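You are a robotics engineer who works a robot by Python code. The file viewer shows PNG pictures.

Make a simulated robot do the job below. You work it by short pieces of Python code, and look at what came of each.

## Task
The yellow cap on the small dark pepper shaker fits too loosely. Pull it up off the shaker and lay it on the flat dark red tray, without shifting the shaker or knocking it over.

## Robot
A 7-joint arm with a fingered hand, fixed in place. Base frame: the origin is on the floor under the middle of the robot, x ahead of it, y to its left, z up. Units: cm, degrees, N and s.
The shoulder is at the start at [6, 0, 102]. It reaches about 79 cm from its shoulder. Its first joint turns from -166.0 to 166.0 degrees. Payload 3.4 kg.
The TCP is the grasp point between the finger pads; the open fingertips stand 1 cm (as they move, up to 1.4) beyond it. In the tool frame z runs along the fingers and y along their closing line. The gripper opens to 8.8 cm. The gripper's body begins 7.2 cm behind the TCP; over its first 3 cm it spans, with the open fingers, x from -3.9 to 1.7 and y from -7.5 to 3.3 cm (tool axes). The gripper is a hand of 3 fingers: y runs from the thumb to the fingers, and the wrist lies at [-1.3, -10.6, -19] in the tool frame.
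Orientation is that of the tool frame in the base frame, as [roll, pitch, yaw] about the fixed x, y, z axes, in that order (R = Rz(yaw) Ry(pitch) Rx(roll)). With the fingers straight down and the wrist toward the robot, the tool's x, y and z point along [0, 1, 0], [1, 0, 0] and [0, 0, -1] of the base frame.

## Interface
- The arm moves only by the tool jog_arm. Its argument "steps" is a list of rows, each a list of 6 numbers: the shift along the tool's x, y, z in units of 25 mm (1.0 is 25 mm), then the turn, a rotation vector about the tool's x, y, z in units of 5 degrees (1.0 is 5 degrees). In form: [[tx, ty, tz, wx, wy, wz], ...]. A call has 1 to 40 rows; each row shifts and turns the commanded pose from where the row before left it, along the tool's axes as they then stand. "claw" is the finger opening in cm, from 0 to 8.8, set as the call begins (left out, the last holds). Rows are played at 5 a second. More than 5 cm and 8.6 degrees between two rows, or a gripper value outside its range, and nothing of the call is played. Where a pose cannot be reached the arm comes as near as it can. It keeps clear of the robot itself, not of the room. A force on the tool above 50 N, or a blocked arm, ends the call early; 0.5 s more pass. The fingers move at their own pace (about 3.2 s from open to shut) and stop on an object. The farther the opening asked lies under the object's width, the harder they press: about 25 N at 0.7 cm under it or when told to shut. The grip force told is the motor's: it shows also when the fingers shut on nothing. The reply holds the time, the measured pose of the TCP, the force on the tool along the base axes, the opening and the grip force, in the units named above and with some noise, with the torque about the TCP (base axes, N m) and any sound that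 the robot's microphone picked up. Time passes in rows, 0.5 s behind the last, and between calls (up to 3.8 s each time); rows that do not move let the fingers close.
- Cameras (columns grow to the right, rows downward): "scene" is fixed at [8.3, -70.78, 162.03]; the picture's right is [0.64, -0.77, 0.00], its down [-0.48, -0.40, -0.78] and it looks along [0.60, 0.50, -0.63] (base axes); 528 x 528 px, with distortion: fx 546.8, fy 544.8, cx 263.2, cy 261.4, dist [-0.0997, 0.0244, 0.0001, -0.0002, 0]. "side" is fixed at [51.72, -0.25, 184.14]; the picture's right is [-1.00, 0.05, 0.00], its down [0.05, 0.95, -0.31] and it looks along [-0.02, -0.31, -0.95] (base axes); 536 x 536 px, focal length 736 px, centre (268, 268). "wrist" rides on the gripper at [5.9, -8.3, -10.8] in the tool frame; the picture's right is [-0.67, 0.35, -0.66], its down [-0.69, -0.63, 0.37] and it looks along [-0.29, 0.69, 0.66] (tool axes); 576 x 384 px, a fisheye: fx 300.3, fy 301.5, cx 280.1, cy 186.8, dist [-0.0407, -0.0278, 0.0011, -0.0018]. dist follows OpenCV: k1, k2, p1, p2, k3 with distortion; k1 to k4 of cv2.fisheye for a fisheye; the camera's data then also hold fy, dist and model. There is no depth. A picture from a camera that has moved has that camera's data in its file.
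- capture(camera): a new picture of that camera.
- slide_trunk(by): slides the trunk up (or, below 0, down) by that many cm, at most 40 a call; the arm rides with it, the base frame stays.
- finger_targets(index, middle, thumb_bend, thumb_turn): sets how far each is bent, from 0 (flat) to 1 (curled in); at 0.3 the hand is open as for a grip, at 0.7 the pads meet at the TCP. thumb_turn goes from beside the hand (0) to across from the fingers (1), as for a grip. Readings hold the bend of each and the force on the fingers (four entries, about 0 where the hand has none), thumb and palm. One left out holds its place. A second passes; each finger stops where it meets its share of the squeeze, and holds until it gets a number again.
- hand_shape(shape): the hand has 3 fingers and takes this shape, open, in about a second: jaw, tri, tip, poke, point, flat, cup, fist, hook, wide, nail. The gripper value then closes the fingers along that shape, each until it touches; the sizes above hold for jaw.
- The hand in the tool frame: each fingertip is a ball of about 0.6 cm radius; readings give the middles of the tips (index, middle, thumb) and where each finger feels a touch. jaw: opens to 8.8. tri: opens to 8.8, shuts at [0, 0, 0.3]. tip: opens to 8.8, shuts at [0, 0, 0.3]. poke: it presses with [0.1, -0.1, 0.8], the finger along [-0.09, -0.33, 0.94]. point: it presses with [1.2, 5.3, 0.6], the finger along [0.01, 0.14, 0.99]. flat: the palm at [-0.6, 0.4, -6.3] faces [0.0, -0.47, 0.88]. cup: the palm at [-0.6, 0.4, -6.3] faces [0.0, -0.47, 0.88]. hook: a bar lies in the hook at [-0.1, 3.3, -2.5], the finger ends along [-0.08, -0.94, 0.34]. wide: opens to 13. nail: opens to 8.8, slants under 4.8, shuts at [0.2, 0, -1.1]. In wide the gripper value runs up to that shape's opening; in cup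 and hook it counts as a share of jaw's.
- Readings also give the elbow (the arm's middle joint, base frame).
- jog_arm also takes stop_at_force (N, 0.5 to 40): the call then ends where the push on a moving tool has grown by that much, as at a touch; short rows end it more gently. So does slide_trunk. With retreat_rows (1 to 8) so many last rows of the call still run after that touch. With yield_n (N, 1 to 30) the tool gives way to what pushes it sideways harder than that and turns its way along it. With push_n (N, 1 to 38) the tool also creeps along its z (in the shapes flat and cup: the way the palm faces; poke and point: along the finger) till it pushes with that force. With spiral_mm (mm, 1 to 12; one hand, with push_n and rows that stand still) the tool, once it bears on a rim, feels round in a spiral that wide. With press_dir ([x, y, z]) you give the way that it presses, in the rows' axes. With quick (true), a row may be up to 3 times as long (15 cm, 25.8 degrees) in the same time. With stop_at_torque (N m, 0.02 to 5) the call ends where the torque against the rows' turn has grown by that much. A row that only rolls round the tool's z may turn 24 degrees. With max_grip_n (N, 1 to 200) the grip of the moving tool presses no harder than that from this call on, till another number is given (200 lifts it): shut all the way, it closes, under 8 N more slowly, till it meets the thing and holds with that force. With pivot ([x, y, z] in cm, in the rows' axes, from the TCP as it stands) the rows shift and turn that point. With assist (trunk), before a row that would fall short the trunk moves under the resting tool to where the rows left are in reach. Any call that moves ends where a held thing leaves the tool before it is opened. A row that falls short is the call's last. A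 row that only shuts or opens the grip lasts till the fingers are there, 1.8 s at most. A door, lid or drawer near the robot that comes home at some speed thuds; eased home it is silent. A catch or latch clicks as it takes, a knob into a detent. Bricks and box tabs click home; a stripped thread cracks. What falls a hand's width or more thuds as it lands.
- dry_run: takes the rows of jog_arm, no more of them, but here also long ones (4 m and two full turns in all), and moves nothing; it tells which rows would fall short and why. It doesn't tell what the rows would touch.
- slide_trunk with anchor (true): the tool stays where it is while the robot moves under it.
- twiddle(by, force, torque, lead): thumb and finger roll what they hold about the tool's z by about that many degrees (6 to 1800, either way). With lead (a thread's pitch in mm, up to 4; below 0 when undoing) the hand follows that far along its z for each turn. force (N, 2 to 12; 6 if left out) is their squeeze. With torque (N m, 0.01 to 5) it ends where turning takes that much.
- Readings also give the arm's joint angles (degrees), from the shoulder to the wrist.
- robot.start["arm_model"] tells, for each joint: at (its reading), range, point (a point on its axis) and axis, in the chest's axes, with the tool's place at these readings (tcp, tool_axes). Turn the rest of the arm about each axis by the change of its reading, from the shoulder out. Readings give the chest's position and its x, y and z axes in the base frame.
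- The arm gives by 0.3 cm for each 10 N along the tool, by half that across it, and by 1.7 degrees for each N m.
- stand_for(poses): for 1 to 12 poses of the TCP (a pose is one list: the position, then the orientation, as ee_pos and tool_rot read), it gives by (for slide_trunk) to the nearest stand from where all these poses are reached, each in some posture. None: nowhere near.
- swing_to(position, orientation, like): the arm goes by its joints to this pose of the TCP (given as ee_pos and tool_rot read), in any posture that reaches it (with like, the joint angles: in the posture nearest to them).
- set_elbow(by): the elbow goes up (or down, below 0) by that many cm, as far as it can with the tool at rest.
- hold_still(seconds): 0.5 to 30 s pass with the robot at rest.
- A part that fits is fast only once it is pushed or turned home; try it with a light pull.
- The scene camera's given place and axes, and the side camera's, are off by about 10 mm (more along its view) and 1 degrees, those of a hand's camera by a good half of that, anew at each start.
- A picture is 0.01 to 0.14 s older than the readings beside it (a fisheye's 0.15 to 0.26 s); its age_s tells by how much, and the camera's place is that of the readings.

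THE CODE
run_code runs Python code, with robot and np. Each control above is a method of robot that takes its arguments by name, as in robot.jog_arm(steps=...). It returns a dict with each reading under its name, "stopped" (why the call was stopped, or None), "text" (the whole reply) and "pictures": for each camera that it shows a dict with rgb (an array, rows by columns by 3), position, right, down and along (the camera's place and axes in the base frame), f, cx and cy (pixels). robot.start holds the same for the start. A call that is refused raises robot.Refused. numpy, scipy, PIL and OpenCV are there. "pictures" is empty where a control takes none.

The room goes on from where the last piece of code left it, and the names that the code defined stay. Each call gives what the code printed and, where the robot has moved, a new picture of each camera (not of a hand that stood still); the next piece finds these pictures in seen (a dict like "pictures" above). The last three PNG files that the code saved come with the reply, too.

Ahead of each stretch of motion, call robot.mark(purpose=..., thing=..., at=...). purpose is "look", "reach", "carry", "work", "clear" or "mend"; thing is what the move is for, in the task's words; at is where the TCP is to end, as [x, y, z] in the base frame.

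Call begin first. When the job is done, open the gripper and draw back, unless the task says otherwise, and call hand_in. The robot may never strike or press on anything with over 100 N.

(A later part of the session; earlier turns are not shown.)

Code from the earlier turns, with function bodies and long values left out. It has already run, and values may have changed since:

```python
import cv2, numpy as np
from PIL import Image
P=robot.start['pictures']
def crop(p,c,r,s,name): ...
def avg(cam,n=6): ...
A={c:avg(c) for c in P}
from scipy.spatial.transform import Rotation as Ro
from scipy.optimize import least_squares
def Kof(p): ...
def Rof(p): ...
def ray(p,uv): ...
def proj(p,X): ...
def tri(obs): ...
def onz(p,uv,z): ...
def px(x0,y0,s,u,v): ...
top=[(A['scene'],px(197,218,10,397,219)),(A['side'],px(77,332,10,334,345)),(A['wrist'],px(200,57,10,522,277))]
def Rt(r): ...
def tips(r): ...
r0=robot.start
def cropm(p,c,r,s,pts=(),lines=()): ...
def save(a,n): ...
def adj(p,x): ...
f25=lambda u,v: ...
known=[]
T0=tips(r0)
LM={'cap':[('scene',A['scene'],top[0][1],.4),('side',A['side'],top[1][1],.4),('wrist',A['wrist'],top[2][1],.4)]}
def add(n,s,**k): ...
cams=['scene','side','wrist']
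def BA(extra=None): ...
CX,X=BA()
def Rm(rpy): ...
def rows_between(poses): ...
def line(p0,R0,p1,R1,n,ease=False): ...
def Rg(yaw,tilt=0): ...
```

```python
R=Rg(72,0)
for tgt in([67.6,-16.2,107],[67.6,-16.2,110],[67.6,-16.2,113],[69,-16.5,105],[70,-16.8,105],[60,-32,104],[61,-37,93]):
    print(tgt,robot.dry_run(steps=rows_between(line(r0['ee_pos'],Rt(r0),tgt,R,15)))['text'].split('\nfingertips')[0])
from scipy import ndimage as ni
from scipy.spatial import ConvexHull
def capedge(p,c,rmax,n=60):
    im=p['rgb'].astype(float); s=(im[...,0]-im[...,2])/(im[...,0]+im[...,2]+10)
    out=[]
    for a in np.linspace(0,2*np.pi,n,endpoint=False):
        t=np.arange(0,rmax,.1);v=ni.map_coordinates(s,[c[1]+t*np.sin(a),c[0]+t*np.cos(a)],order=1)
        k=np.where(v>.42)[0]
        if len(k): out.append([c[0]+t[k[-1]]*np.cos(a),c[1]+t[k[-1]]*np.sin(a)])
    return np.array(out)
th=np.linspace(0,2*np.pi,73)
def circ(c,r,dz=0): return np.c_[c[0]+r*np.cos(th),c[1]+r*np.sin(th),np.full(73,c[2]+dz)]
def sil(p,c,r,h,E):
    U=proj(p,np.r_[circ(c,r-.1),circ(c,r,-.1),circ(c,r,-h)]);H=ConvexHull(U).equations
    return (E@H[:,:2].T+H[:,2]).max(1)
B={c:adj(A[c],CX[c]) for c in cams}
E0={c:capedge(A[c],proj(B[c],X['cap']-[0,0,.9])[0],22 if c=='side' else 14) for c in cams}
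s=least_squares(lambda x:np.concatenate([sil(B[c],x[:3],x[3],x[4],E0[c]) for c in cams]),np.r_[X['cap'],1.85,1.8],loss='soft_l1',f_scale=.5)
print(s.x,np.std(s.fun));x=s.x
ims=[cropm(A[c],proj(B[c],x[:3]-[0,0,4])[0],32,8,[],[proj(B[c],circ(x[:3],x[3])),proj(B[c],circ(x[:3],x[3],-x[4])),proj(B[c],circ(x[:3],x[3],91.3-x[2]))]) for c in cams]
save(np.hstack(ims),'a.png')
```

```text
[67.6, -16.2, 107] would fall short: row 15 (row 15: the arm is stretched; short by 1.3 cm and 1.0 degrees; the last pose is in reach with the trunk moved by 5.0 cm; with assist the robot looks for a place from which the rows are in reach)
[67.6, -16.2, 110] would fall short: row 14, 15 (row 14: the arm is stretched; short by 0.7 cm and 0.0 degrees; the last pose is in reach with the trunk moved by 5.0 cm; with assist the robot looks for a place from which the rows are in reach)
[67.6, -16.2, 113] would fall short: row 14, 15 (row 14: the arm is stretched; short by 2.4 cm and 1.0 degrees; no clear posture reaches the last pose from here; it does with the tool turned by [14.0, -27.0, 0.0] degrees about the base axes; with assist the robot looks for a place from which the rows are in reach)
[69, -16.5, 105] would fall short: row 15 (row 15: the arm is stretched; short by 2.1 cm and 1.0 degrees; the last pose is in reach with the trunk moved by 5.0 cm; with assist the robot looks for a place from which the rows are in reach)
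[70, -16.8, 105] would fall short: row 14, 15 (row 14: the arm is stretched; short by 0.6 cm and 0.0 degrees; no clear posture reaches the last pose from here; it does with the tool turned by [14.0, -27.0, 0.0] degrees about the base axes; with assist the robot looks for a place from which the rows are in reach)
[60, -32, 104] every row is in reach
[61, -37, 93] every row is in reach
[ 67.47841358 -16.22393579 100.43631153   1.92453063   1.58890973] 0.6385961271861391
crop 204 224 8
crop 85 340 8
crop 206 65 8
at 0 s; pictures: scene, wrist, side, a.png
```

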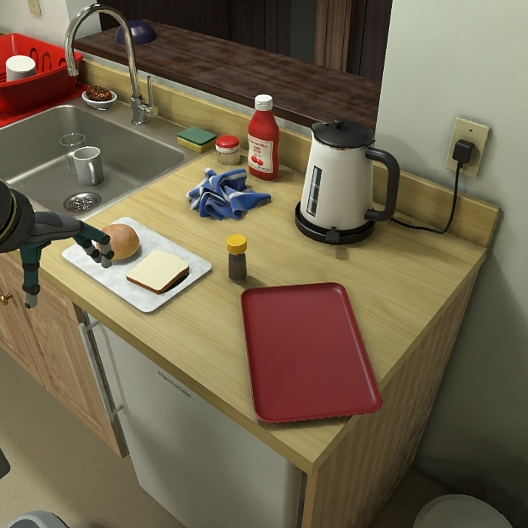

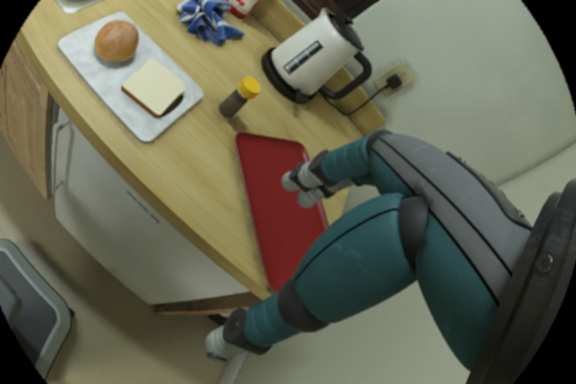

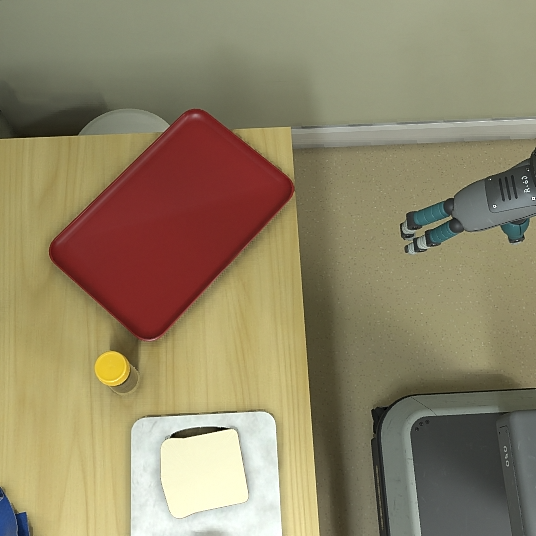

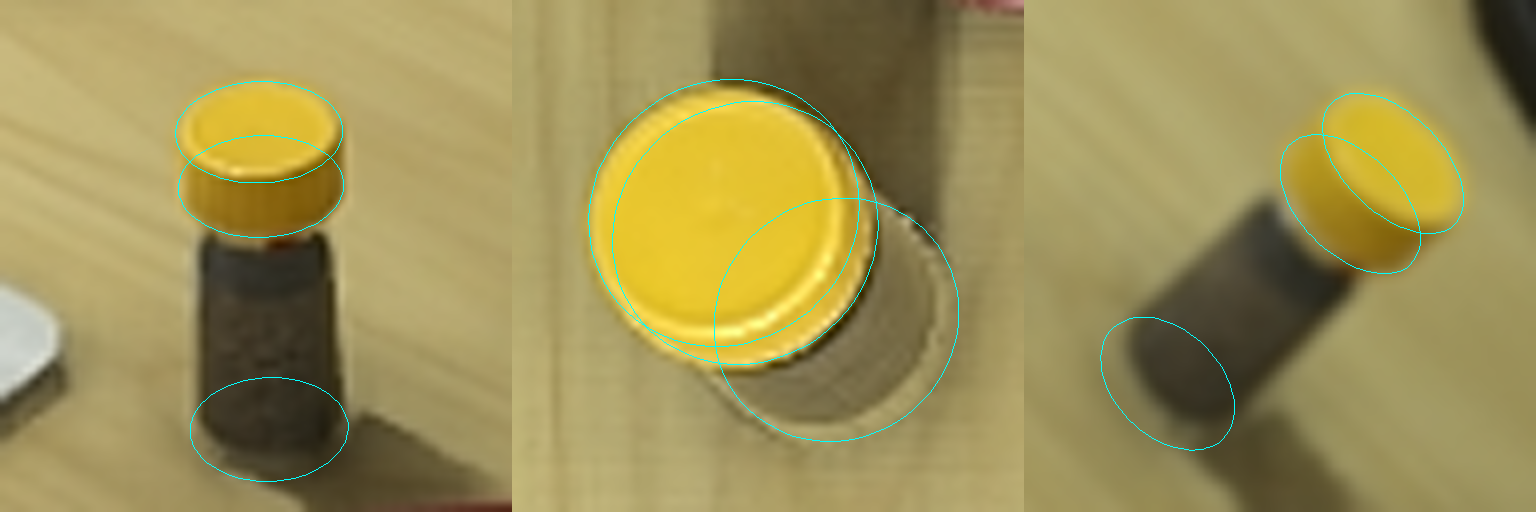

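```python
RG=Rg(73,1.0)
capc=np.array([67.5,-16.2,100.45])
pre=capc+RG@[0.2,0,0]+[0,0,3.2]
robot.mark(purpose='reach',thing='yellow cap on the pepper shaker',at=pre.round(2).tolist())
r=robot.slide_trunk(by=8,anchor=True);print(r['text'])
def bez(Pc,R0,R1,n):
    Pc=np.array(Pc,float);from math import comb
    k=len(Pc)-1;t=np.linspace(0,1,400)
    C=sum(comb(k,i)*((1-t)**(k-i)*t**i)[:,None]*Pc[i] for i in range(k+1))
    L=np.r_[0,np.cumsum(np.linalg.norm(np.diff(C,axis=0),axis=1))];L/=L[-1]
    s=(1-np.cos(np.pi*np.linspace(0,1,n+1)))/2;w=Ro.from_matrix(R0.T@R1).as_rotvec()
    return [(np.array([np.interp(a,L,C[:,j]) for j in range(3)]),R0@Ro.from_rotvec(w*a).as_matrix()) for a in s]
ps=bez([r['ee_pos'],[64,-16.8,111],pre],Rt(r),RG,22)
rows=rows_between(ps);d=robot.dry_run(steps=rows)['text'];print(d)
if d.startswith('every') and not r['stopped']:
    r1=robot.jog_arm(steps=rows,claw=5.4);print(r1['text']);cmd=ps[-1];print(cmd[0])
```

```text
time_s: 1.8
ee_pos: [30.95, -22.74, 119.26]
tool_rot: [179.9, -0.1, 90.1]
contact_force: [0.2, 0.4, 0.0]
torque: [-0.02, 0.02, 0.02]
opening: 8.75
gripper_force: 0.0
shape: jaw
bend: [0.3, 0.3, 0.3, 0.97]
finger forces: [0.0, 0.0, 0.0, 0.0, 0.1, 0.0]
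fingertips: [[0.41, 4.88, 0.2], [-0.98, 5.03, 0.38], [0.07, -4.99, 0.16]]
joint angles: [32.8, -15.7, -21.2, 106.5, 25.9, 67.2, -60.1]
elbow: [2.12, 0.96, 135.77]
trunk travel left (down, up): [-57.3, 1.7]
chest position: [-0.19, 0.09, 109.96]
chest axes: [[1.0, 0.0, 0.0008], [0.0, 1.0, -0.0003], [-0.0008, 0.0003, 1.0]]
every row is in reach
fingertips at the last pose, as now bent (base frame): [[72.5, -17.1, 103.5], [72.2, -18.4, 103.4], [62.9, -14.6, 103.4]]
time_s: 6.6
ee_pos: [67.58, -16.12, 103.53]
tool_rot: [179.4, 0.2, 73.0]
contact_force: [0.0, 0.8, 0.0]
torque: [0.01, -0.02, 0.01]
opening: 5.66
gripper_force: 0.0
shape: jaw
bend: [0.45, 0.45, 0.44, 0.99]
finger forces: [0.0, 0.1, 0.0, 0.0, 0.0, 0.0]
fingertips: [[0.54, 3.25, 0.39], [-0.87, 3.27, 0.2], [0.05, -3.36, 0.26]]
joint angles: [9.9, 48.7, -11.6, 52.1, 10.5, 42.3, -3.0]
elbow: [27.48, -4.41, 124.55]
joints allow a turn about the tool's z of: [40.0, -40.0]
trunk travel left (down, up): [-57.3, 1.7]
chest position: [0.05, -0.02, 109.88]
chest axes: [[1.0, 0.0, -0.0001], [0.0, 1.0, -0.0003], [0.0001, 0.0003, 1.0]]
[ 67.55847434 -16.00873905 103.65      ]
at 7 s; pictures: scene, wrist, side
```

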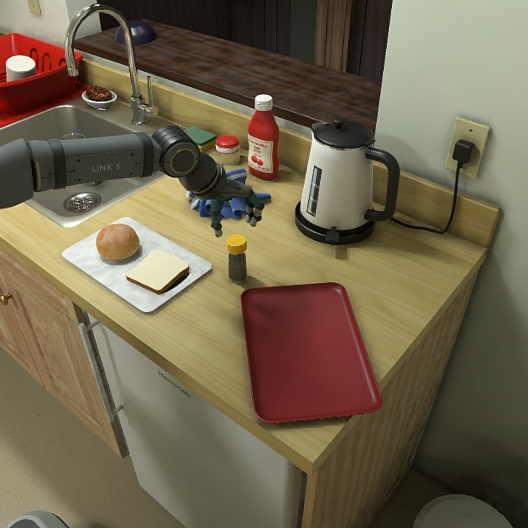

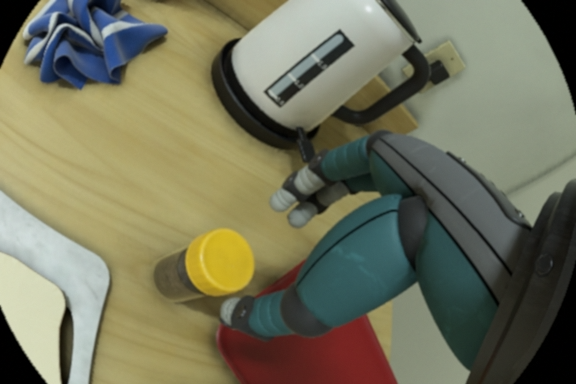

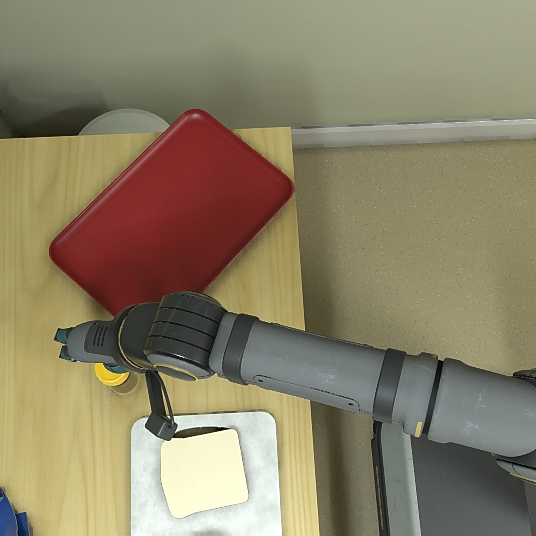

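```python
def snap(n=6):
    out={};rs=[]
    for c in cams:
        q=[robot.capture(camera=c) for i in range(n)];rs+=q;ps=[a['pictures'][c] for a in q]
        p=dict(ps[-1]);p['rgb']=np.mean([a['rgb'].astype(float) for a in ps],0).round().astype(np.uint8)
        for k in('position','right','down','along'): p[k]=np.mean([a[k] for a in ps],0)
        out[c]=p
    return out,rs
A1,rs=snap();print(rs[-1]['text']);print([a['pictures']['wrist']['position'] for a in rs[-6:]])
B1={c:adj(A1[c],CX[c]) for c in cams}
T1=tips(r1)
for c,cc,rr,s in[('scene',(237,235),40,12),('side',(95,360),50,9),('wrist',(250,255),85,6)]:
    save(cropm(A1[c],cc,rr,s,proj(B1[c],T1),[proj(B1[c],circ(capc,1.88)),proj(B1[c],circ(capc,1.88,-1.7))]),c+'.png')
```

```text
taken
[array([ 61.25,  -7.92, 114.25]), array([ 61.25,  -7.92, 114.25]), array([ 61.25,  -7.92, 114.25]), array([ 61.25,  -7.92, 114.25]), array([ 61.25,  -7.92, 114.25]), array([ 61.25,  -7.92, 114.25])]
crop 197 195 12
crop 45 310 9
crop 165 170 6
at 7 s; pictures: scene.png, side.png, wrist.png
```

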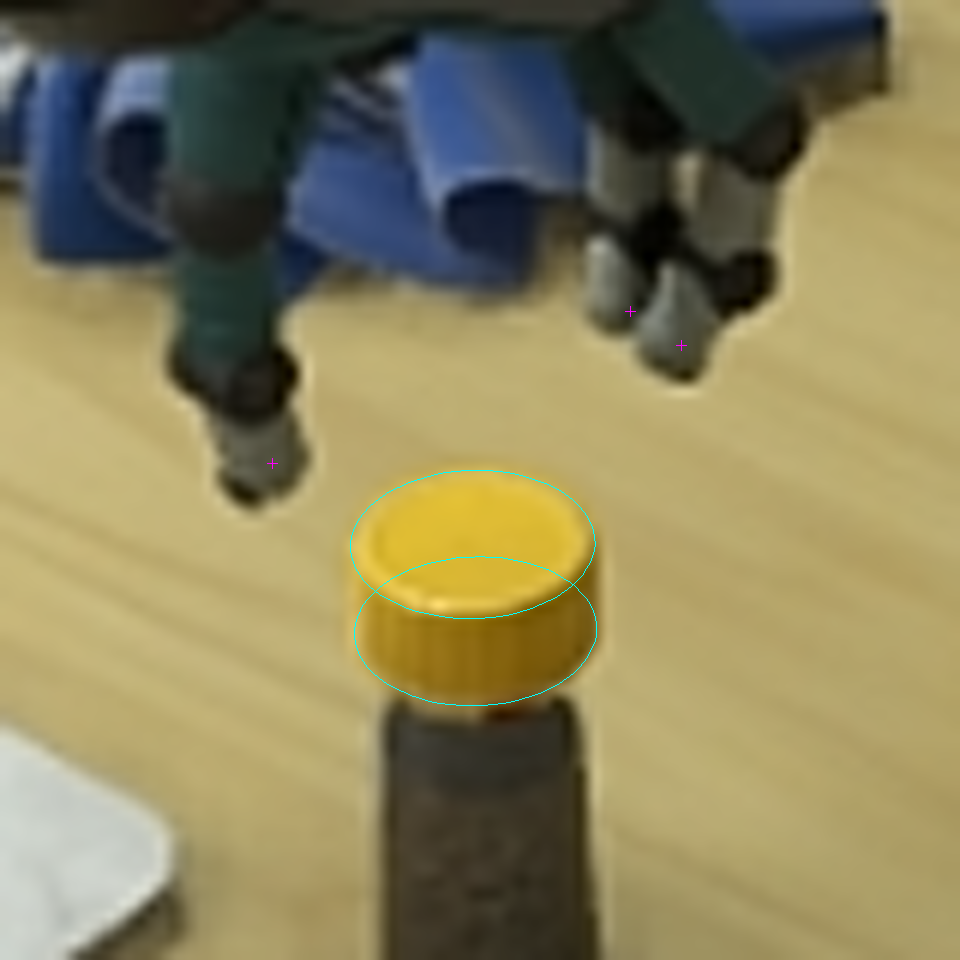

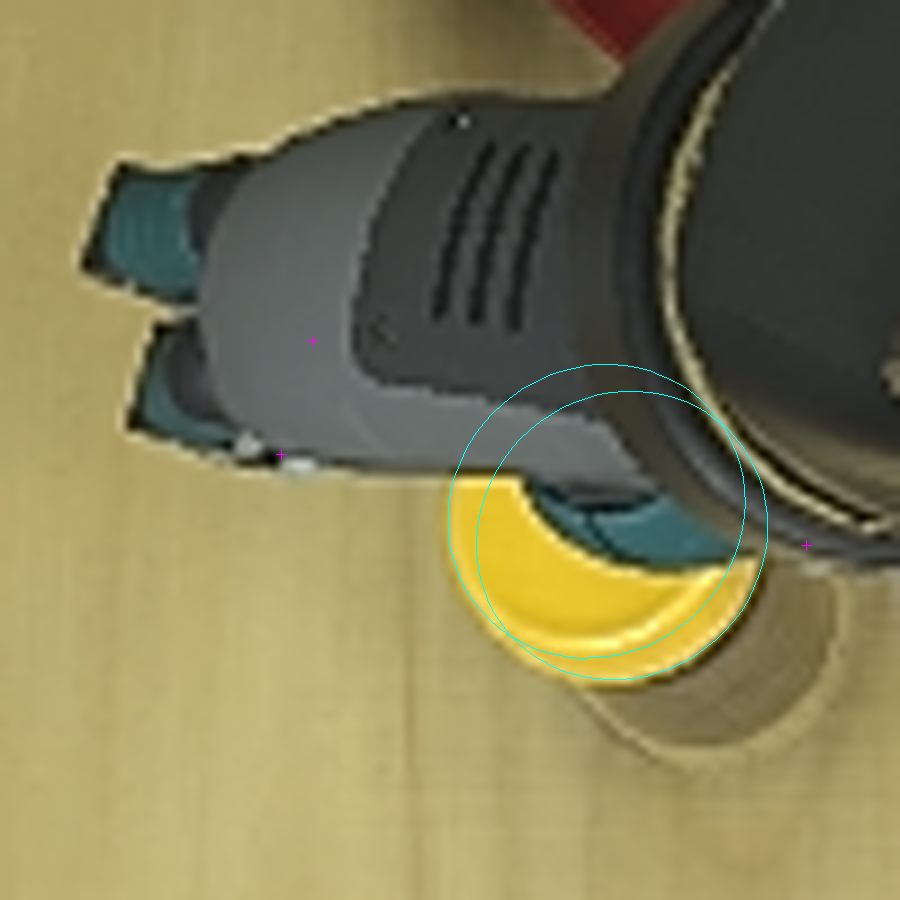

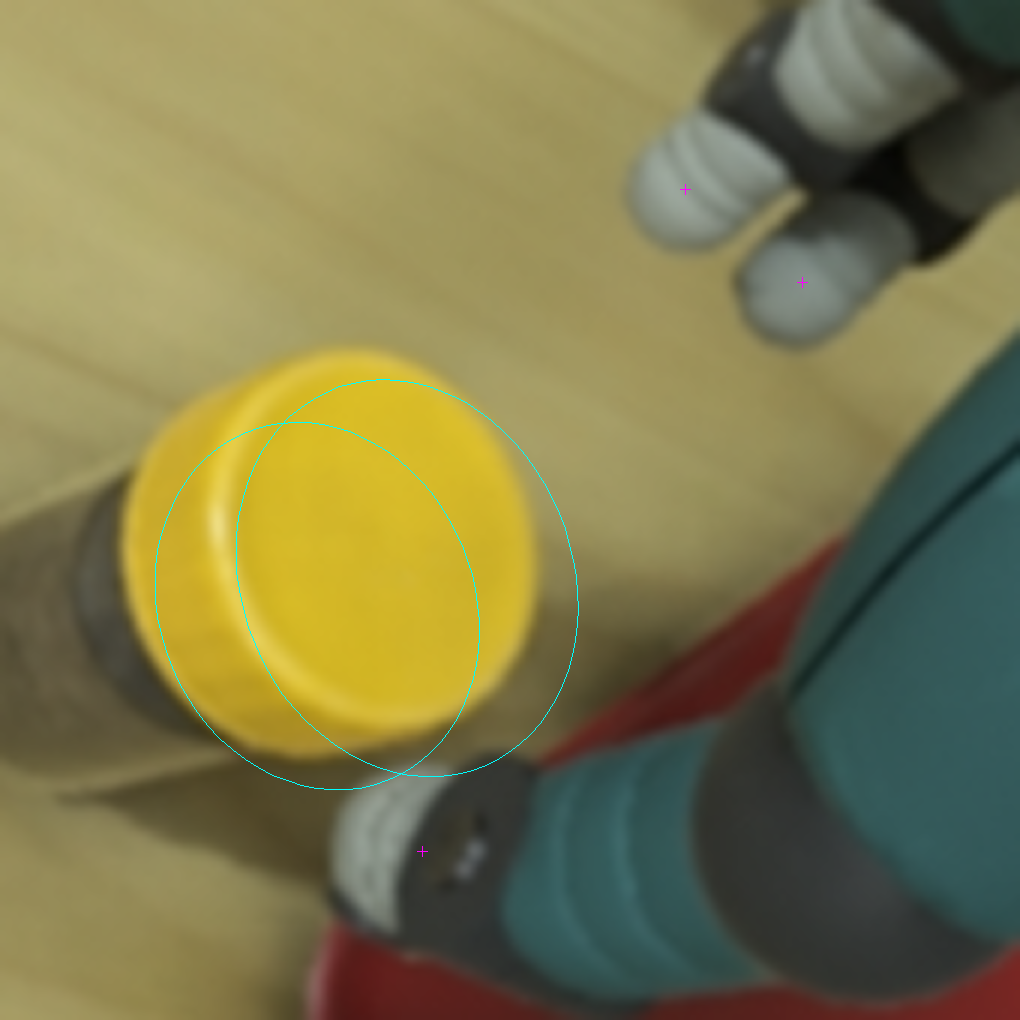

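```python
save(cv2.resize(A1['wrist']['rgb'],None,fx=2.5,fy=2.5,interpolation=cv2.INTER_CUBIC),'a.png')
def capedge2(p,c,rmax,n=72):
    im=p['rgb'].astype(float); s=(im[...,0]-im[...,2]);sn=s/(im[...,0]+im[...,2]+10)
    out=[]
    for a in np.linspace(0,2*np.pi,n,endpoint=False):
        t=np.arange(0,rmax,.1);co=[c[1]+t*np.sin(a),c[0]+t*np.cos(a)]
        v=ni.map_coordinates(s,co,order=3);vn=ni.map_coordinates(sn,co,order=1)
        k=np.where((vn>.42)&(v>70))[0]
        if not len(k): continue
        k=k[-1]
        g=np.sqrt(sum(ni.gaussian_filter1d(ni.map_coordinates(im[...,j],co,order=3),4,order=1)**2 for j in range(3)))
        lo=max(0,k-15);k=lo+np.argmax(g[lo:k+15])
        out.append([c[0]+t[k]*np.cos(a),c[1]+t[k]*np.sin(a)])
    return np.array(out)
def sil(p,c,r,h,E):
    U=proj(p,np.r_[circ(c,r-.18),circ(c,r-.05,-.05),circ(c,r,-.18),circ(c,r,-h)]);H=ConvexHull(U).equations
    return (E@H[:,:2].T+H[:,2]).max(1)
E0={c:capedge2(A[c],proj(B[c],capc-[0,0,.9])[0],24 if c=='side' else 16,36) for c in cams}
E1=capedge2(A1['wrist'],(220,262),45,36)
SIL=[(c,A[c],E0[c],1.2 if c!='wrist' else 2.5) for c in cams]+[('wrist',A1['wrist'],E1,1.0)]
for c,o,L,sg in[('scene',(197,195,12),[(622,298),(675,342),(268,460)],[.6,.5,.5]),('wrist',(165,170,6),[(689,191),(797,288),(418,851)],[.7,.7,1.5])]:
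    for Xk,u,s in zip(T1,L,sg): known.append((c,A1[c],Xk,px(*o,*u),s))
known.append(('side',A1['side'],T1[0],px(45,310,9,297,432),1.2))
known.append(('side',A1['side'],T1[2],px(45,310,9,820,525),1.5))
def BA2():
    names=list(LM); X0=np.array([X[n] for n in names])
    def res(x):
        cx={c:x[6*i:6*i+6] for i,c in enumerate(cams)};X=dict(zip(names,x[20:].reshape(-1,3)));r=[]
        for c in cams: r+=list(cx[c]/(np.array([.7,.7,1.2,.7,.7,.7])*(.55 if c=='wrist' else 1)))
        cache={}
        def g(c,p):
            if id(p) not in cache: cache[id(p)]=adj(p,cx[c])
            return cache[id(p)]
        for c,p,Xk,u,s in known: r+=list((proj(g(c,p),Xk)[0]-u)/s)
        for n in names:
            for c,p,u,s in LM[n]: r+=list((proj(g(c,p),X[n])[0]-u)/max(s,1))
        for grp in(['b1','b2','b3','b4'],['t1','t2','t3','t4']):
            z=np.array([X[n][2] for n in grp]); r+=list((z-z.mean())/.1)
        for c,p,E,s in SIL: r+=list(sil(g(c,p),X['cap'],x[18],x[19],E)/s)
        return np.array(r)
    s=least_squares(res,np.r_[np.concatenate([CX[c] for c in cams]),1.88,1.7,X0.ravel()],loss='soft_l1',f_scale=2)
    sd=np.sqrt(np.diag(np.linalg.inv(s.jac.T@s.jac)))
    cx={c:s.x[6*i:6*i+6] for i,c in enumerate(cams)};Xn=dict(zip(names,s.x[20:].reshape(-1,3)))
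    print('rms',np.sqrt(np.mean(s.fun**2)),'max',np.abs(s.fun).max(),'r,h',s.x[18:20])
    for c in cams: print(c,cx[c].round(2))
    for n,d in zip(names,sd[20:].reshape(-1,3)):
        if n in('cap','corner','t1','t2','t3','t4'):print(n,Xn[n].round(2),d.round(2))
    for c,p,Xk,u,_ in known: print(c,(proj(adj(p,cx[c]),Xk)[0]-u).round(1),end='; ')
    print()
    for c,p,E,_ in SIL: e=sil(adj(p,cx[c]),Xn['cap'],*s.x[18:20],E);print(c,e.mean().round(2),e.std().round(2))
    return cx,Xn,s.x[18:20]
CX,X,RH=BA2()
print('cap in tool',Rt(r1).T@(X['cap']-r1['ee_pos']))
B1={c:adj(A1[c],CX[c]) for c in cams}
save(np.hstack([cropm(A1[c],cc,rr,s,list(proj(B1[c],T1))+(list(E1) if c=='wrist' else []),[proj(B1[c],circ(X['cap'],RH[0],-.15)),proj(B1[c],circ(X['cap'],RH[0],-RH[1]))]) for c,cc,rr,s in[('scene',(237,235),40,10),('wrist',(250,255),80,5)]]),'b.png')
```

```text
rms 0.4305425871617237 max 1.5382695501912167 r,h [1.8953037  1.85603184]
scene [ 0.8  -0.17 -0.    0.84 -0.15  0.25]
side [ 0.73  0.21 -0.58  0.24 -0.31  0.32]
wrist [ 0.46 -0.37  0.68  0.23  0.22 -0.14]
cap [ 67.89 -16.   100.02] [0.04 0.04 0.08]
corner [ 44.6  -51.1   90.85] [0.18 0.19 0.32]
t1 [ 64.61 -20.61  92.2 ] [0.15 0.13 0.2 ]
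t2 [ 77.84 -33.26  92.2 ] [0.19 0.14 0.2 ]
t3 [ 44.78 -41.    92.2 ] [0.17 0.19 0.21]
t4 [ 58.01 -53.86  92.18] [0.21 0.2  0.21]
scene [0.4 0.7]; scene [0.3 0.8]; scene [-0.5 -1.5]; side [ 0.4 -0.5]; side [0.1 0.3]; side [-0.1  0.4]; wrist [1.2 1. ]; wrist [-0.7 -0.2]; wrist [-1. -1.]; scene [0.3 0.7]; scene [ 0.  -0.2]; scene [ 0.  -0.2]; wrist [-0.6  0.2]; wrist [ 0.9 -0.5]; wrist [-0.2 -0. ]; side [0.5 0.4]; side [0.3 0.2]; 
scene -0.05 0.52
side 0.02 0.28
wrist -0.21 0.66
wrist 0.03 0.5
cap in tool [0.21362143 0.22086923 3.50762761]
crop 197 195 10
crop 170 175 5
at 7 s; pictures: a.png, b.png
```

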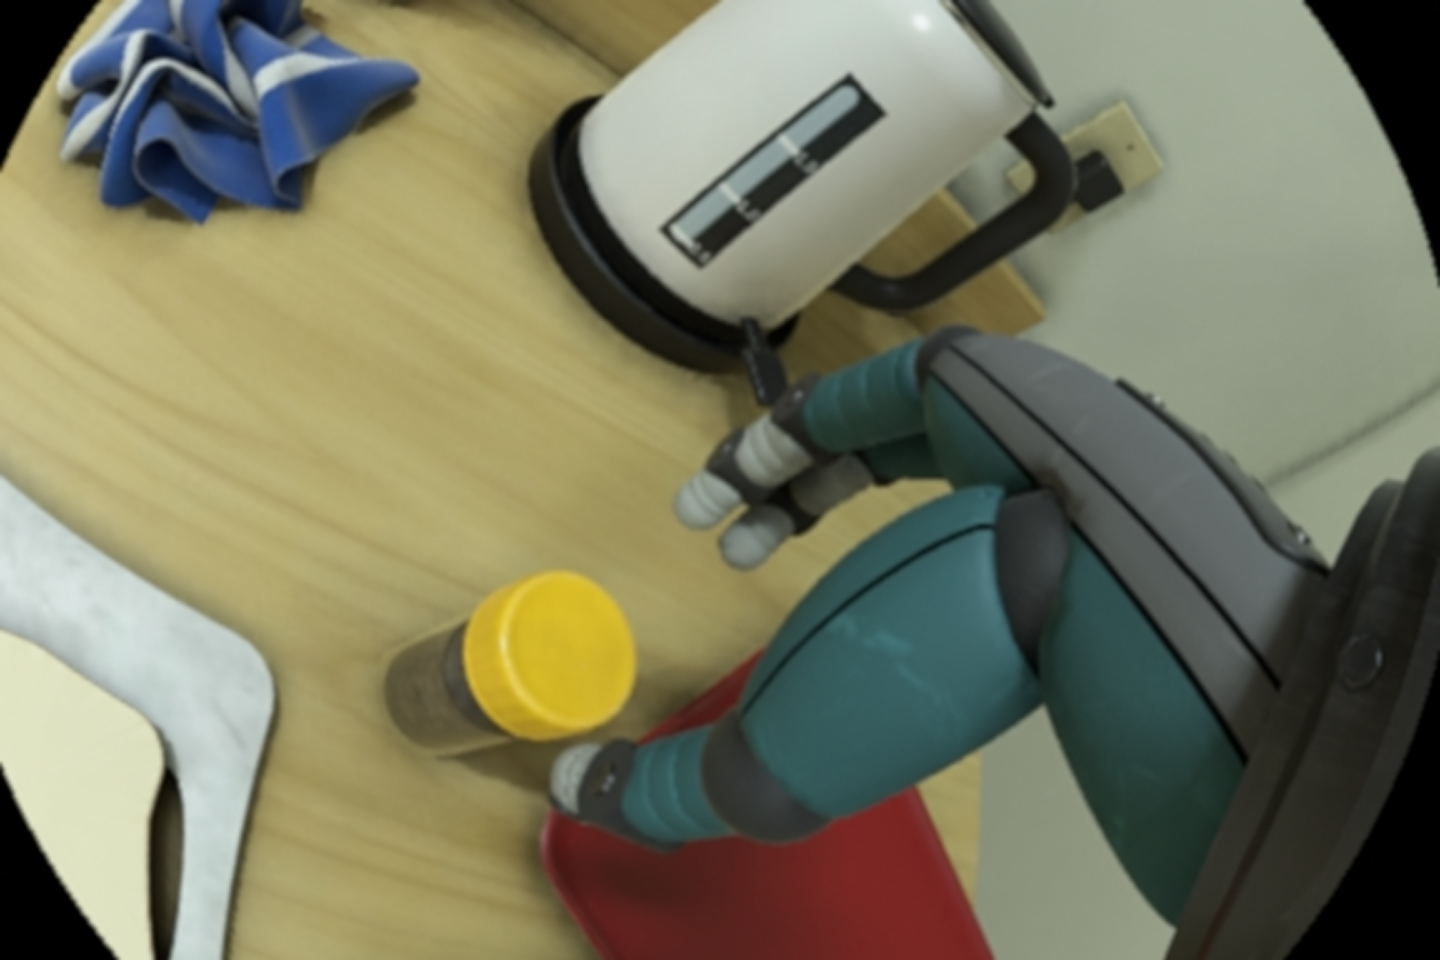

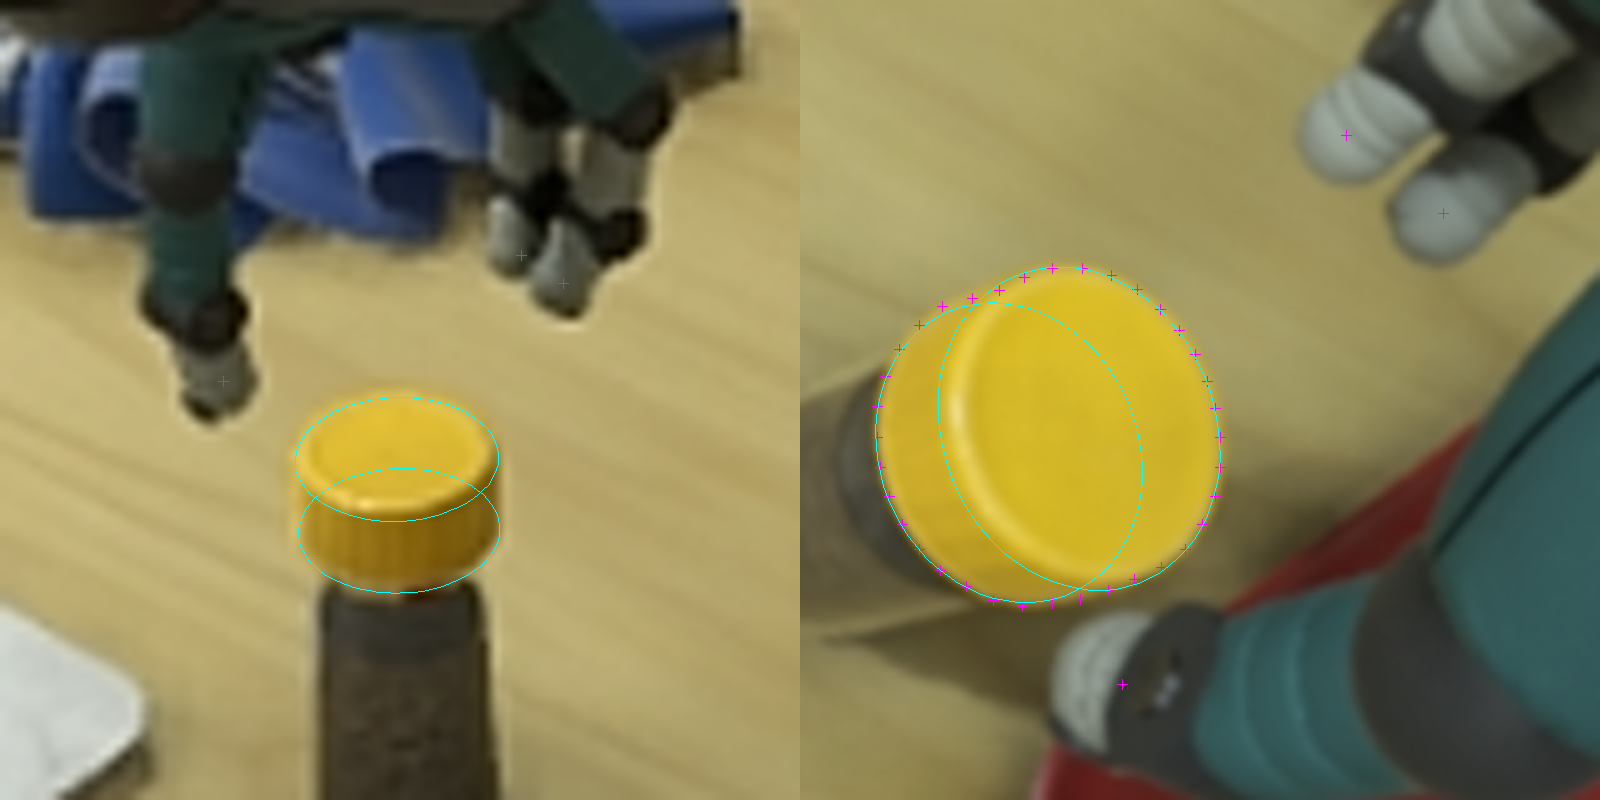

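```python
capc=X['cap'].copy()
G=capc-Rt(r1)@[-0.13,-0.05,0.57];print(G)
robot.mark(purpose='reach',thing='yellow cap on the pepper shaker',at=G.round(2).tolist())
ps=bez([r1['ee_pos'],G+[0,0,2.5],G],RG,RG,8)
r2=robot.jog_arm(steps=rows_between(ps));print(r2['text'])
def show(r,cap,name='b.png',centers=None):
    An,_=snap();Bn={c:adj(An[c],CX[c]) for c in cams};T=tips(r)
    save(np.hstack([cropm(An[c],proj(Bn[c],cap-[0,0,1])[0],rr,s,proj(Bn[c],T),[proj(Bn[c],circ(cap,RH[0],-.15)),proj(Bn[c],circ(cap,RH[0],-RH[1]))]) for c,rr,s in[('scene',40,10),('wrist',80,5)]]),name)
    return An,Bn
A2,B2=show(r2,capc)
print('cap in tool',Rt(r2).T@(capc-r2['ee_pos']))
```

```text
[ 67.96590695 -15.88937552 100.59418836]
time_s: 8.9
ee_pos: [67.99, -15.84, 100.58]
tool_rot: [179.4, 0.1, 73.0]
contact_force: [-0.2, 0.5, -0.4]
torque: [0.01, 0.01, -0.02]
opening: 5.66
gripper_force: 0.1
shape: jaw
bend: [0.45, 0.45, 0.44, 0.99]
finger forces: [0.0, 0.1, 0.1, 0.0, 0.1, 0.0]
fingertips: [[0.54, 3.25, 0.39], [-0.87, 3.27, 0.2], [0.05, -3.36, 0.26]]
joint angles: [9.6, 50.9, -11.2, 53.8, 10.6, 38.4, -2.9]
elbow: [27.84, -4.44, 123.79]
joints allow a turn about the tool's z of: [40.0, -40.0]
trunk travel left (down, up): [-57.3, 1.7]
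chest position: [0.05, -0.02, 109.88]
chest axes: [[1.0, 0.0, -0.0001], [0.0, 1.0, -0.0003], [0.0001, 0.0003, 1.0]]
crop 196 203 10
crop 166 182 5
cap in tool [-0.18528235 -0.05845385  0.55558929]
at 9 s; pictures: scene, wrist, side, b.png
```

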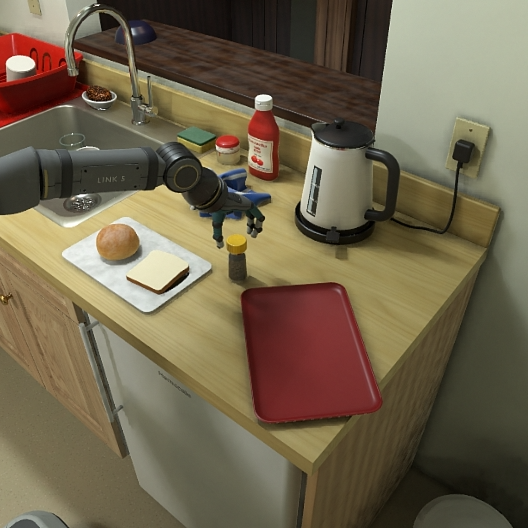

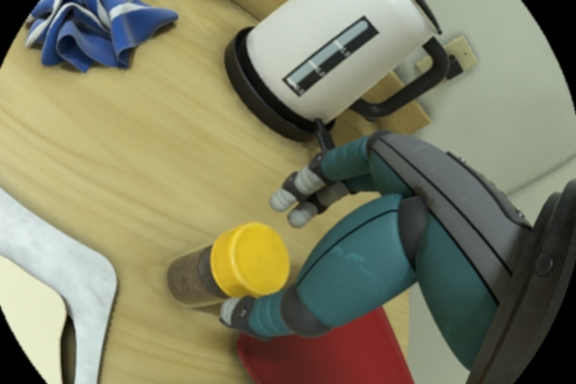

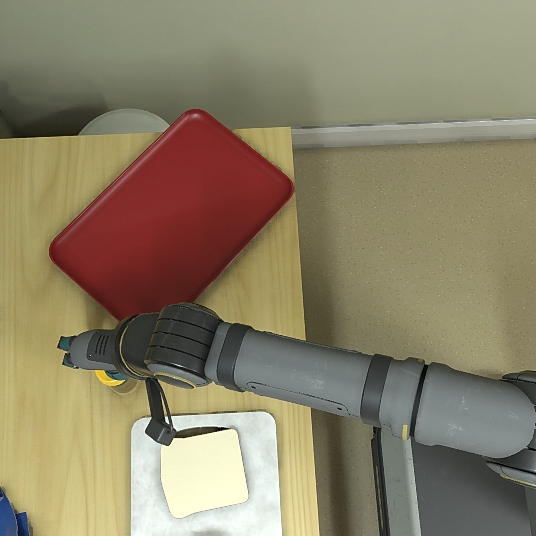

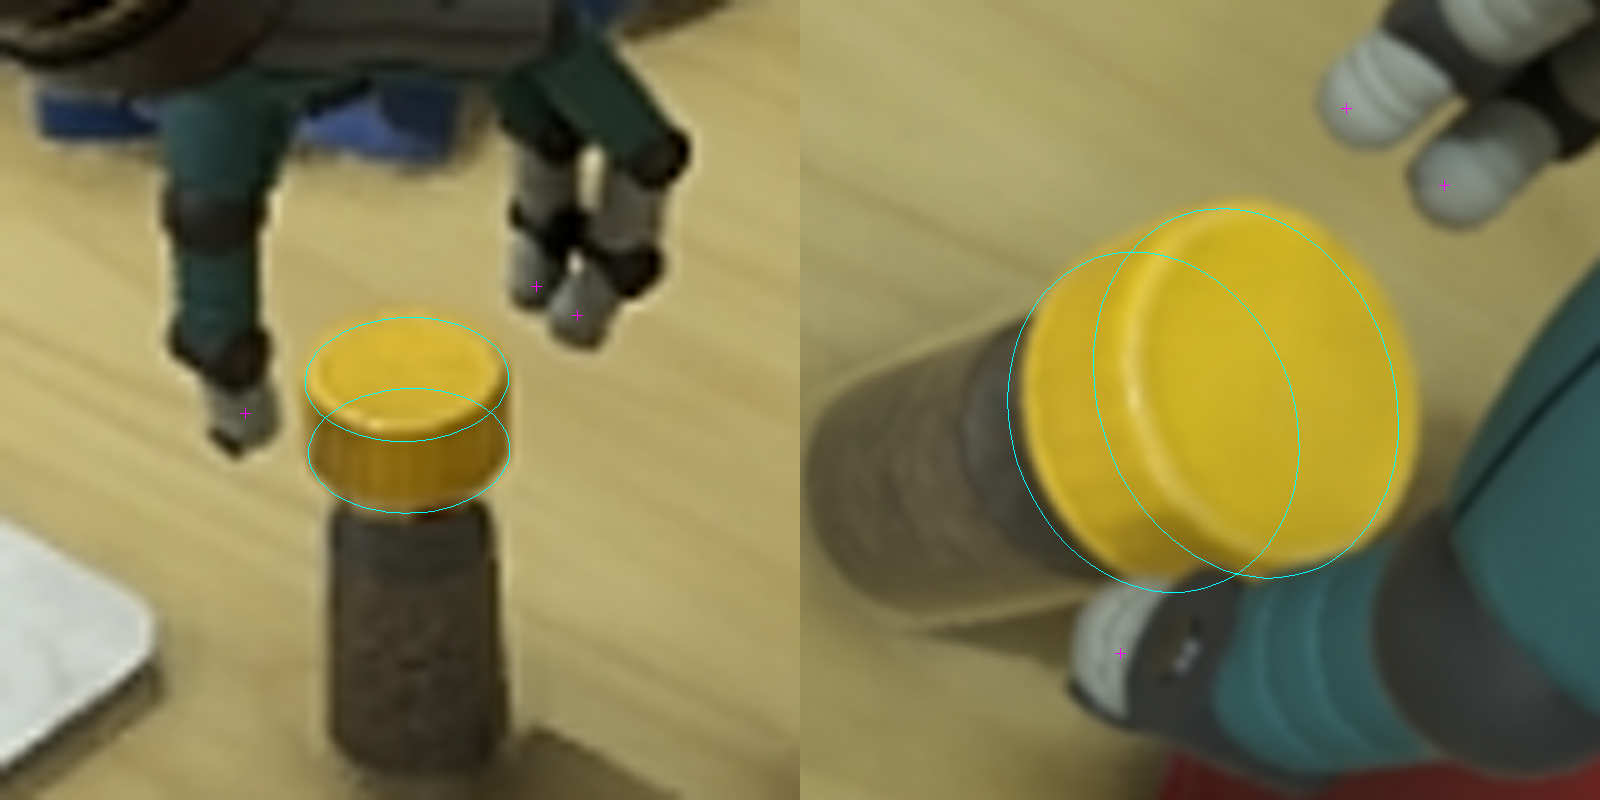

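```python
def intool(p,r):
    q=dict(p);R=Rt(r);q['position']=R.T@(np.array(p['position'])-r['ee_pos'])
    for k in('right','down','along'): q[k]=R.T@p[k]
    return q
for p,r in[(P['wrist'],r0),(A['wrist'],r0),(r1['pictures']['wrist'],r1),(A1['wrist'],r1),(r2['pictures']['wrist'],r2),(A2['wrist'],r2),(seen['wrist'],r2)]:
    q=intool(p,r);print(q['position'].round(2),q['along'].round(4),q['right'].round(4))
W=intool(P['wrist'],r0)
E2=capedge2(A2['wrist'],(250,260),50,48)
E2=E2[~((E2[:,1]>292)&(E2[:,0]<268))]
# wrist camera in the tool frame, calibrated on the fingertips alone
wk=[(np.array(r['fingertips'][i]),u,s) for r,K in((r0,known[6:9]),(r1,known[12:15])) for i,(c,p,Xk,u,s) in enumerate(K)]
s=least_squares(lambda x:np.r_[x/np.array([.4,.4,.7,.4,.4,.4]),np.concatenate([(proj(adj(W,x),Xk)[0]-u)/sg for Xk,u,sg in wk])],np.zeros(6));print(s.x.round(2))
WC=adj(W,s.x)
def wcam(r):
    q=dict(WC);R=Rt(r);q['position']=R@WC['position']+r['ee_pos']
    for k in('right','down','along'): q[k]=R@WC[k]
    return q
for r,E in((r1,E1),(r2,E2)):
    for rad in(1.85,1.9,1.95):
        s=least_squares(lambda x:sil(wcam(r),x[:3],rad,x[3],E),np.r_[capc,1.8],loss='soft_l1',f_scale=.5)
        print(rad,s.x.round(2),(Rt(r).T@(s.x[:3]-r['ee_pos'])).round(2),s.fun.std().round(2),'scene res',(proj(B2['scene'],s.x[:3])[0]-top[0][1]).round(2))
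save(cropm(A2['scene'],(237,240),30,16,proj(B2['scene'],np.r_[tips(r2),[capc]])),'a.png')
```

```text
Traceback (most recent call last):
  File "code11", line 5, in <module>
    for p,r in[(P['wrist'],r0),(A['wrist'],r0),(r1['pictures']['wrist'],r1),(A1['wrist'],r1),(r2['pictures']['wrist'],r2),(A2['wrist'],r2),(seen['wrist'],r2)]:
                                                ~~~~~~~~~~~~~~^^^^^^^^^
KeyError: 'wrist'
at 9 s; pictures: none, as the robot has not moved
```

```python
for p,r in[(P['wrist'],r0),(A['wrist'],r0),(A1['wrist'],r1),(A2['wrist'],r2),(seen['wrist'],r2)]:
    q=intool(p,r);print(q['position'].round(2),q['along'].round(4),q['right'].round(4))
W=intool(P['wrist'],r0)
E2=capedge2(A2['wrist'],(250,260),50,48)
E2=E2[~((E2[:,1]>292)&(E2[:,0]<268))]
wk=[(np.array(r['fingertips'][i]),u,s) for r,K in((r0,known[6:9]),(r1,known[12:15])) for i,(c,p,Xk,u,s) in enumerate(K)]
s=least_squares(lambda x:np.r_[x/np.array([.4,.4,.7,.4,.4,.4]),np.concatenate([(proj(adj(W,x),Xk)[0]-u)/sg for Xk,u,sg in wk])],np.zeros(6));print(s.x.round(2))
WC=adj(W,s.x)
def wcam(r):
    q=dict(WC);R=Rt(r);q['position']=R@WC['position']+r['ee_pos']
    for k in('right','down','along'): q[k]=R@WC[k]
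    return q
for r,E in((r1,E1),(r2,E2)):
    for rad in(1.85,1.9,1.95):
        s=least_squares(lambda x:sil(wcam(r),x[:3],rad,x[3],E),np.r_[capc,1.8],loss='soft_l1',f_scale=.5)
        print(rad,s.x.round(2),(Rt(r).T@(s.x[:3]-r['ee_pos'])).round(2),s.fun.std().round(2),'scene res',(proj(B2['scene'],s.x[:3])[0]-top[0][1]).round(2))
save(cropm(A2['scene'],(237,240),30,16,proj(B2['scene'],np.r_[tips(r2),[capc]])),'a.png')
```

```text
[  5.93  -8.35 -10.78] [-0.2888  0.6943  0.6591] [-0.6697  0.3454 -0.6575]
[  5.93  -8.35 -10.78] [-0.2888  0.6943  0.6591] [-0.6697  0.3454 -0.6575]
[  5.95  -8.34 -10.83] [-0.2854  0.6931  0.6619] [-0.6717  0.348  -0.6541]
[  5.92  -8.3  -11.02] [-0.2867  0.6951  0.6593] [-0.6697  0.3466 -0.6567]
[  5.92  -8.3  -11.02] [-0.2867  0.6951  0.6593] [-0.6697  0.3466 -0.6567]
[ 0.32 -0.33  0.7  -0.03 -0.15 -0.02]
1.85 [ 67.74 -15.84 100.41   1.72] [0.33 0.04 3.12] 0.48 scene res [-1.33 -1.36]
1.9 [ 67.9  -16.04 100.04   1.77] [0.18 0.24 3.5 ] 0.48 scene res [0.11 0.27]
1.95 [ 68.05 -16.24  99.66   1.81] [0.03 0.45 3.87] 0.48 scene res [1.53 1.89]
1.85 [ 67.73 -15.77 100.29   1.77] [-0.01 -0.27  0.28] 0.48 scene res [-1.61 -0.97]
1.9 [ 67.88 -15.98  99.99   1.82] [-0.17 -0.07  0.58] 0.48 scene res [-0.19  0.38]
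1.95 [ 68.02 -16.19  99.7    1.87] [-0.33  0.12  0.89] 0.48 scene res [1.21 1.72]
crop 207 210 16
at 9 s; pictures: a.png
```

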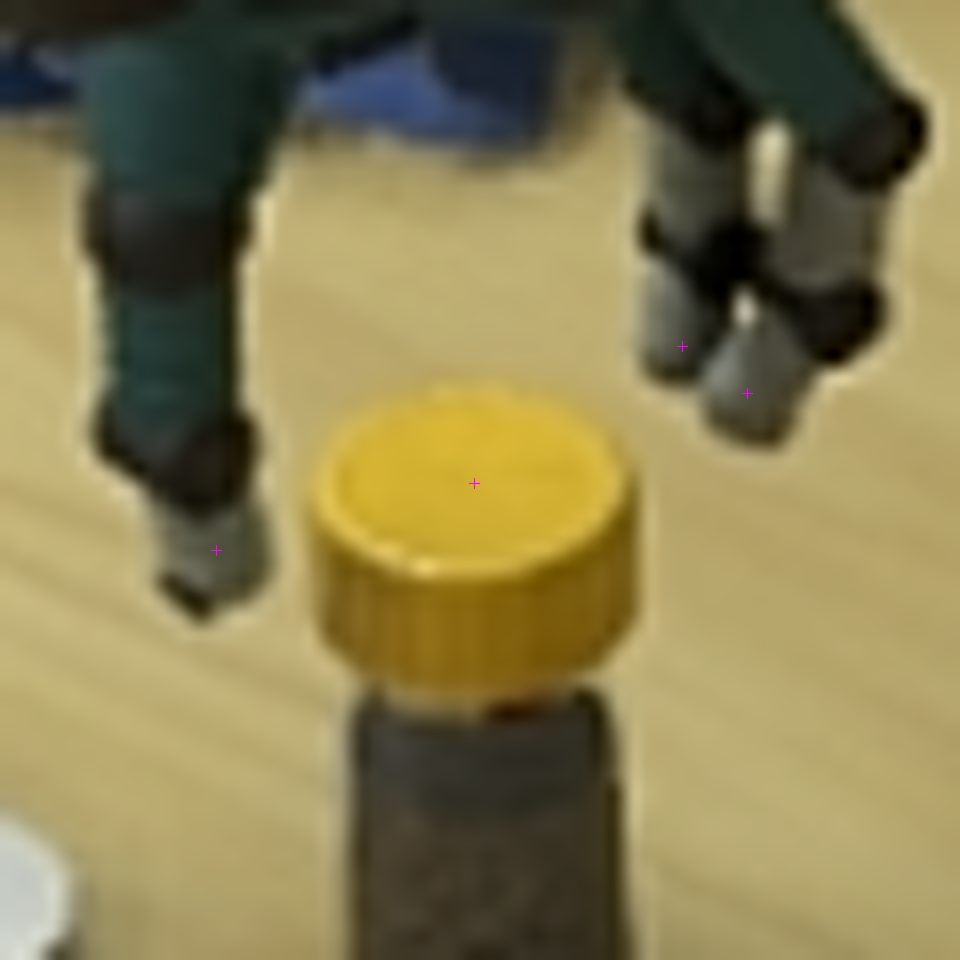

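```python
robot.mark(purpose='reach',thing='yellow cap on the pepper shaker',at=[67.98,-15.86,99.43])
r3=robot.jog_arm(steps=[[-0.02*w/2.5,-0.025*w/2.5,1.15*w/2.5,0,0,0] for w in(.3,.45,.25)]);print(r3['text'])
e=Rt(r3).T@(capc-r3['ee_pos']);print('cap in tool',e)
if abs(e[0]+.15)<.2 and abs(e[1]+.05)<.2 and abs(e[2]+.57)<.25:
    r4=robot.jog_arm(steps=[[0]*6]*3,claw=0,max_grip_n=6);print(r4['text'])
    def show(r,cap,name='b.png'):
        An,_=snap();Bn={c:adj(An[c],CX[c]) for c in cams};Bn['wrist']=wcam(r);T=tips(r)
        save(np.hstack([cropm(An[c],proj(Bn[c],cap-[0,0,2])[0],rr,s,proj(Bn[c],T),[proj(Bn[c],circ(cap,1.9,-.15)),proj(Bn[c],circ(cap,1.9,-1.8))]) for c,rr,s in[('scene',40,10),('wrist',80,5)]]),name)
        return An,Bn
    A4,B4=show(r4,capc)
```

```text
time_s: 9.9
ee_pos: [67.94, -15.89, 99.52]
tool_rot: [179.4, 0.1, 73.0]
contact_force: [-0.1, 0.1, 0.1]
torque: [-0.02, 0.0, 0.0]
opening: 5.66
gripper_force: 0.1
shape: jaw
bend: [0.45, 0.45, 0.44, 0.99]
finger forces: [0.0, 0.0, 0.0, 0.0, 0.0, 0.1]
fingertips: [[0.54, 3.25, 0.39], [-0.87, 3.27, 0.2], [0.05, -3.36, 0.26]]
joint angles: [9.6, 51.3, -11.0, 55.2, 10.8, 36.6, -3.1]
elbow: [28.08, -4.36, 123.63]
joints allow a turn about the tool's z of: [50.0, -40.0]
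trunk travel left (down, up): [-57.3, 1.7]
chest position: [0.06, -0.02, 109.88]
chest axes: [[1.0, 0.0, -0.0001], [0.0, 1.0, -0.0003], [0.0001, 0.0003, 1.0]]
cap in tool [-0.12469867 -0.0141578  -0.50411231]
time_s: 11.7
ee_pos: [67.95, -15.89, 99.51]
tool_rot: [179.4, 0.2, 73.0]
contact_force: [-0.7, 0.5, -0.3]
mean force: [0.22, -0.2, 0.16]
torque: [0.0, 0.02, -0.01]
opening: 3.3
gripper_force: 4.5
shape: jaw
bend: [0.57, 0.57, 0.53, 1.0]
finger forces: [2.8, 1.4, 0.0, 0.0, 4.1, 0.1]
fingertips: [[0.53, 1.98, 0.34], [-0.88, 1.96, 0.21], [0.02, -2.6, 0.3]]
touch: [[0.47, 1.62, 0.38], [-0.73, 1.64, 0.27], [-0.14, -2.17, 0.29]]
joint angles: [9.6, 51.3, -11.0, 55.1, 10.8, 36.6, -3.1]
elbow: [28.08, -4.36, 123.63]
joints allow a turn about the tool's z of: [50.0, -40.0]
trunk travel left (down, up): [-57.3, 1.7]
chest position: [0.06, -0.02, 109.88]
chest axes: [[1.0, 0.0, -0.0002], [0.0, 1.0, -0.0003], [0.0002, 0.0003, 1.0]]
crop 196 208 10
crop 170 180 5
at 12 s; pictures: scene, wrist, side, b.png
```

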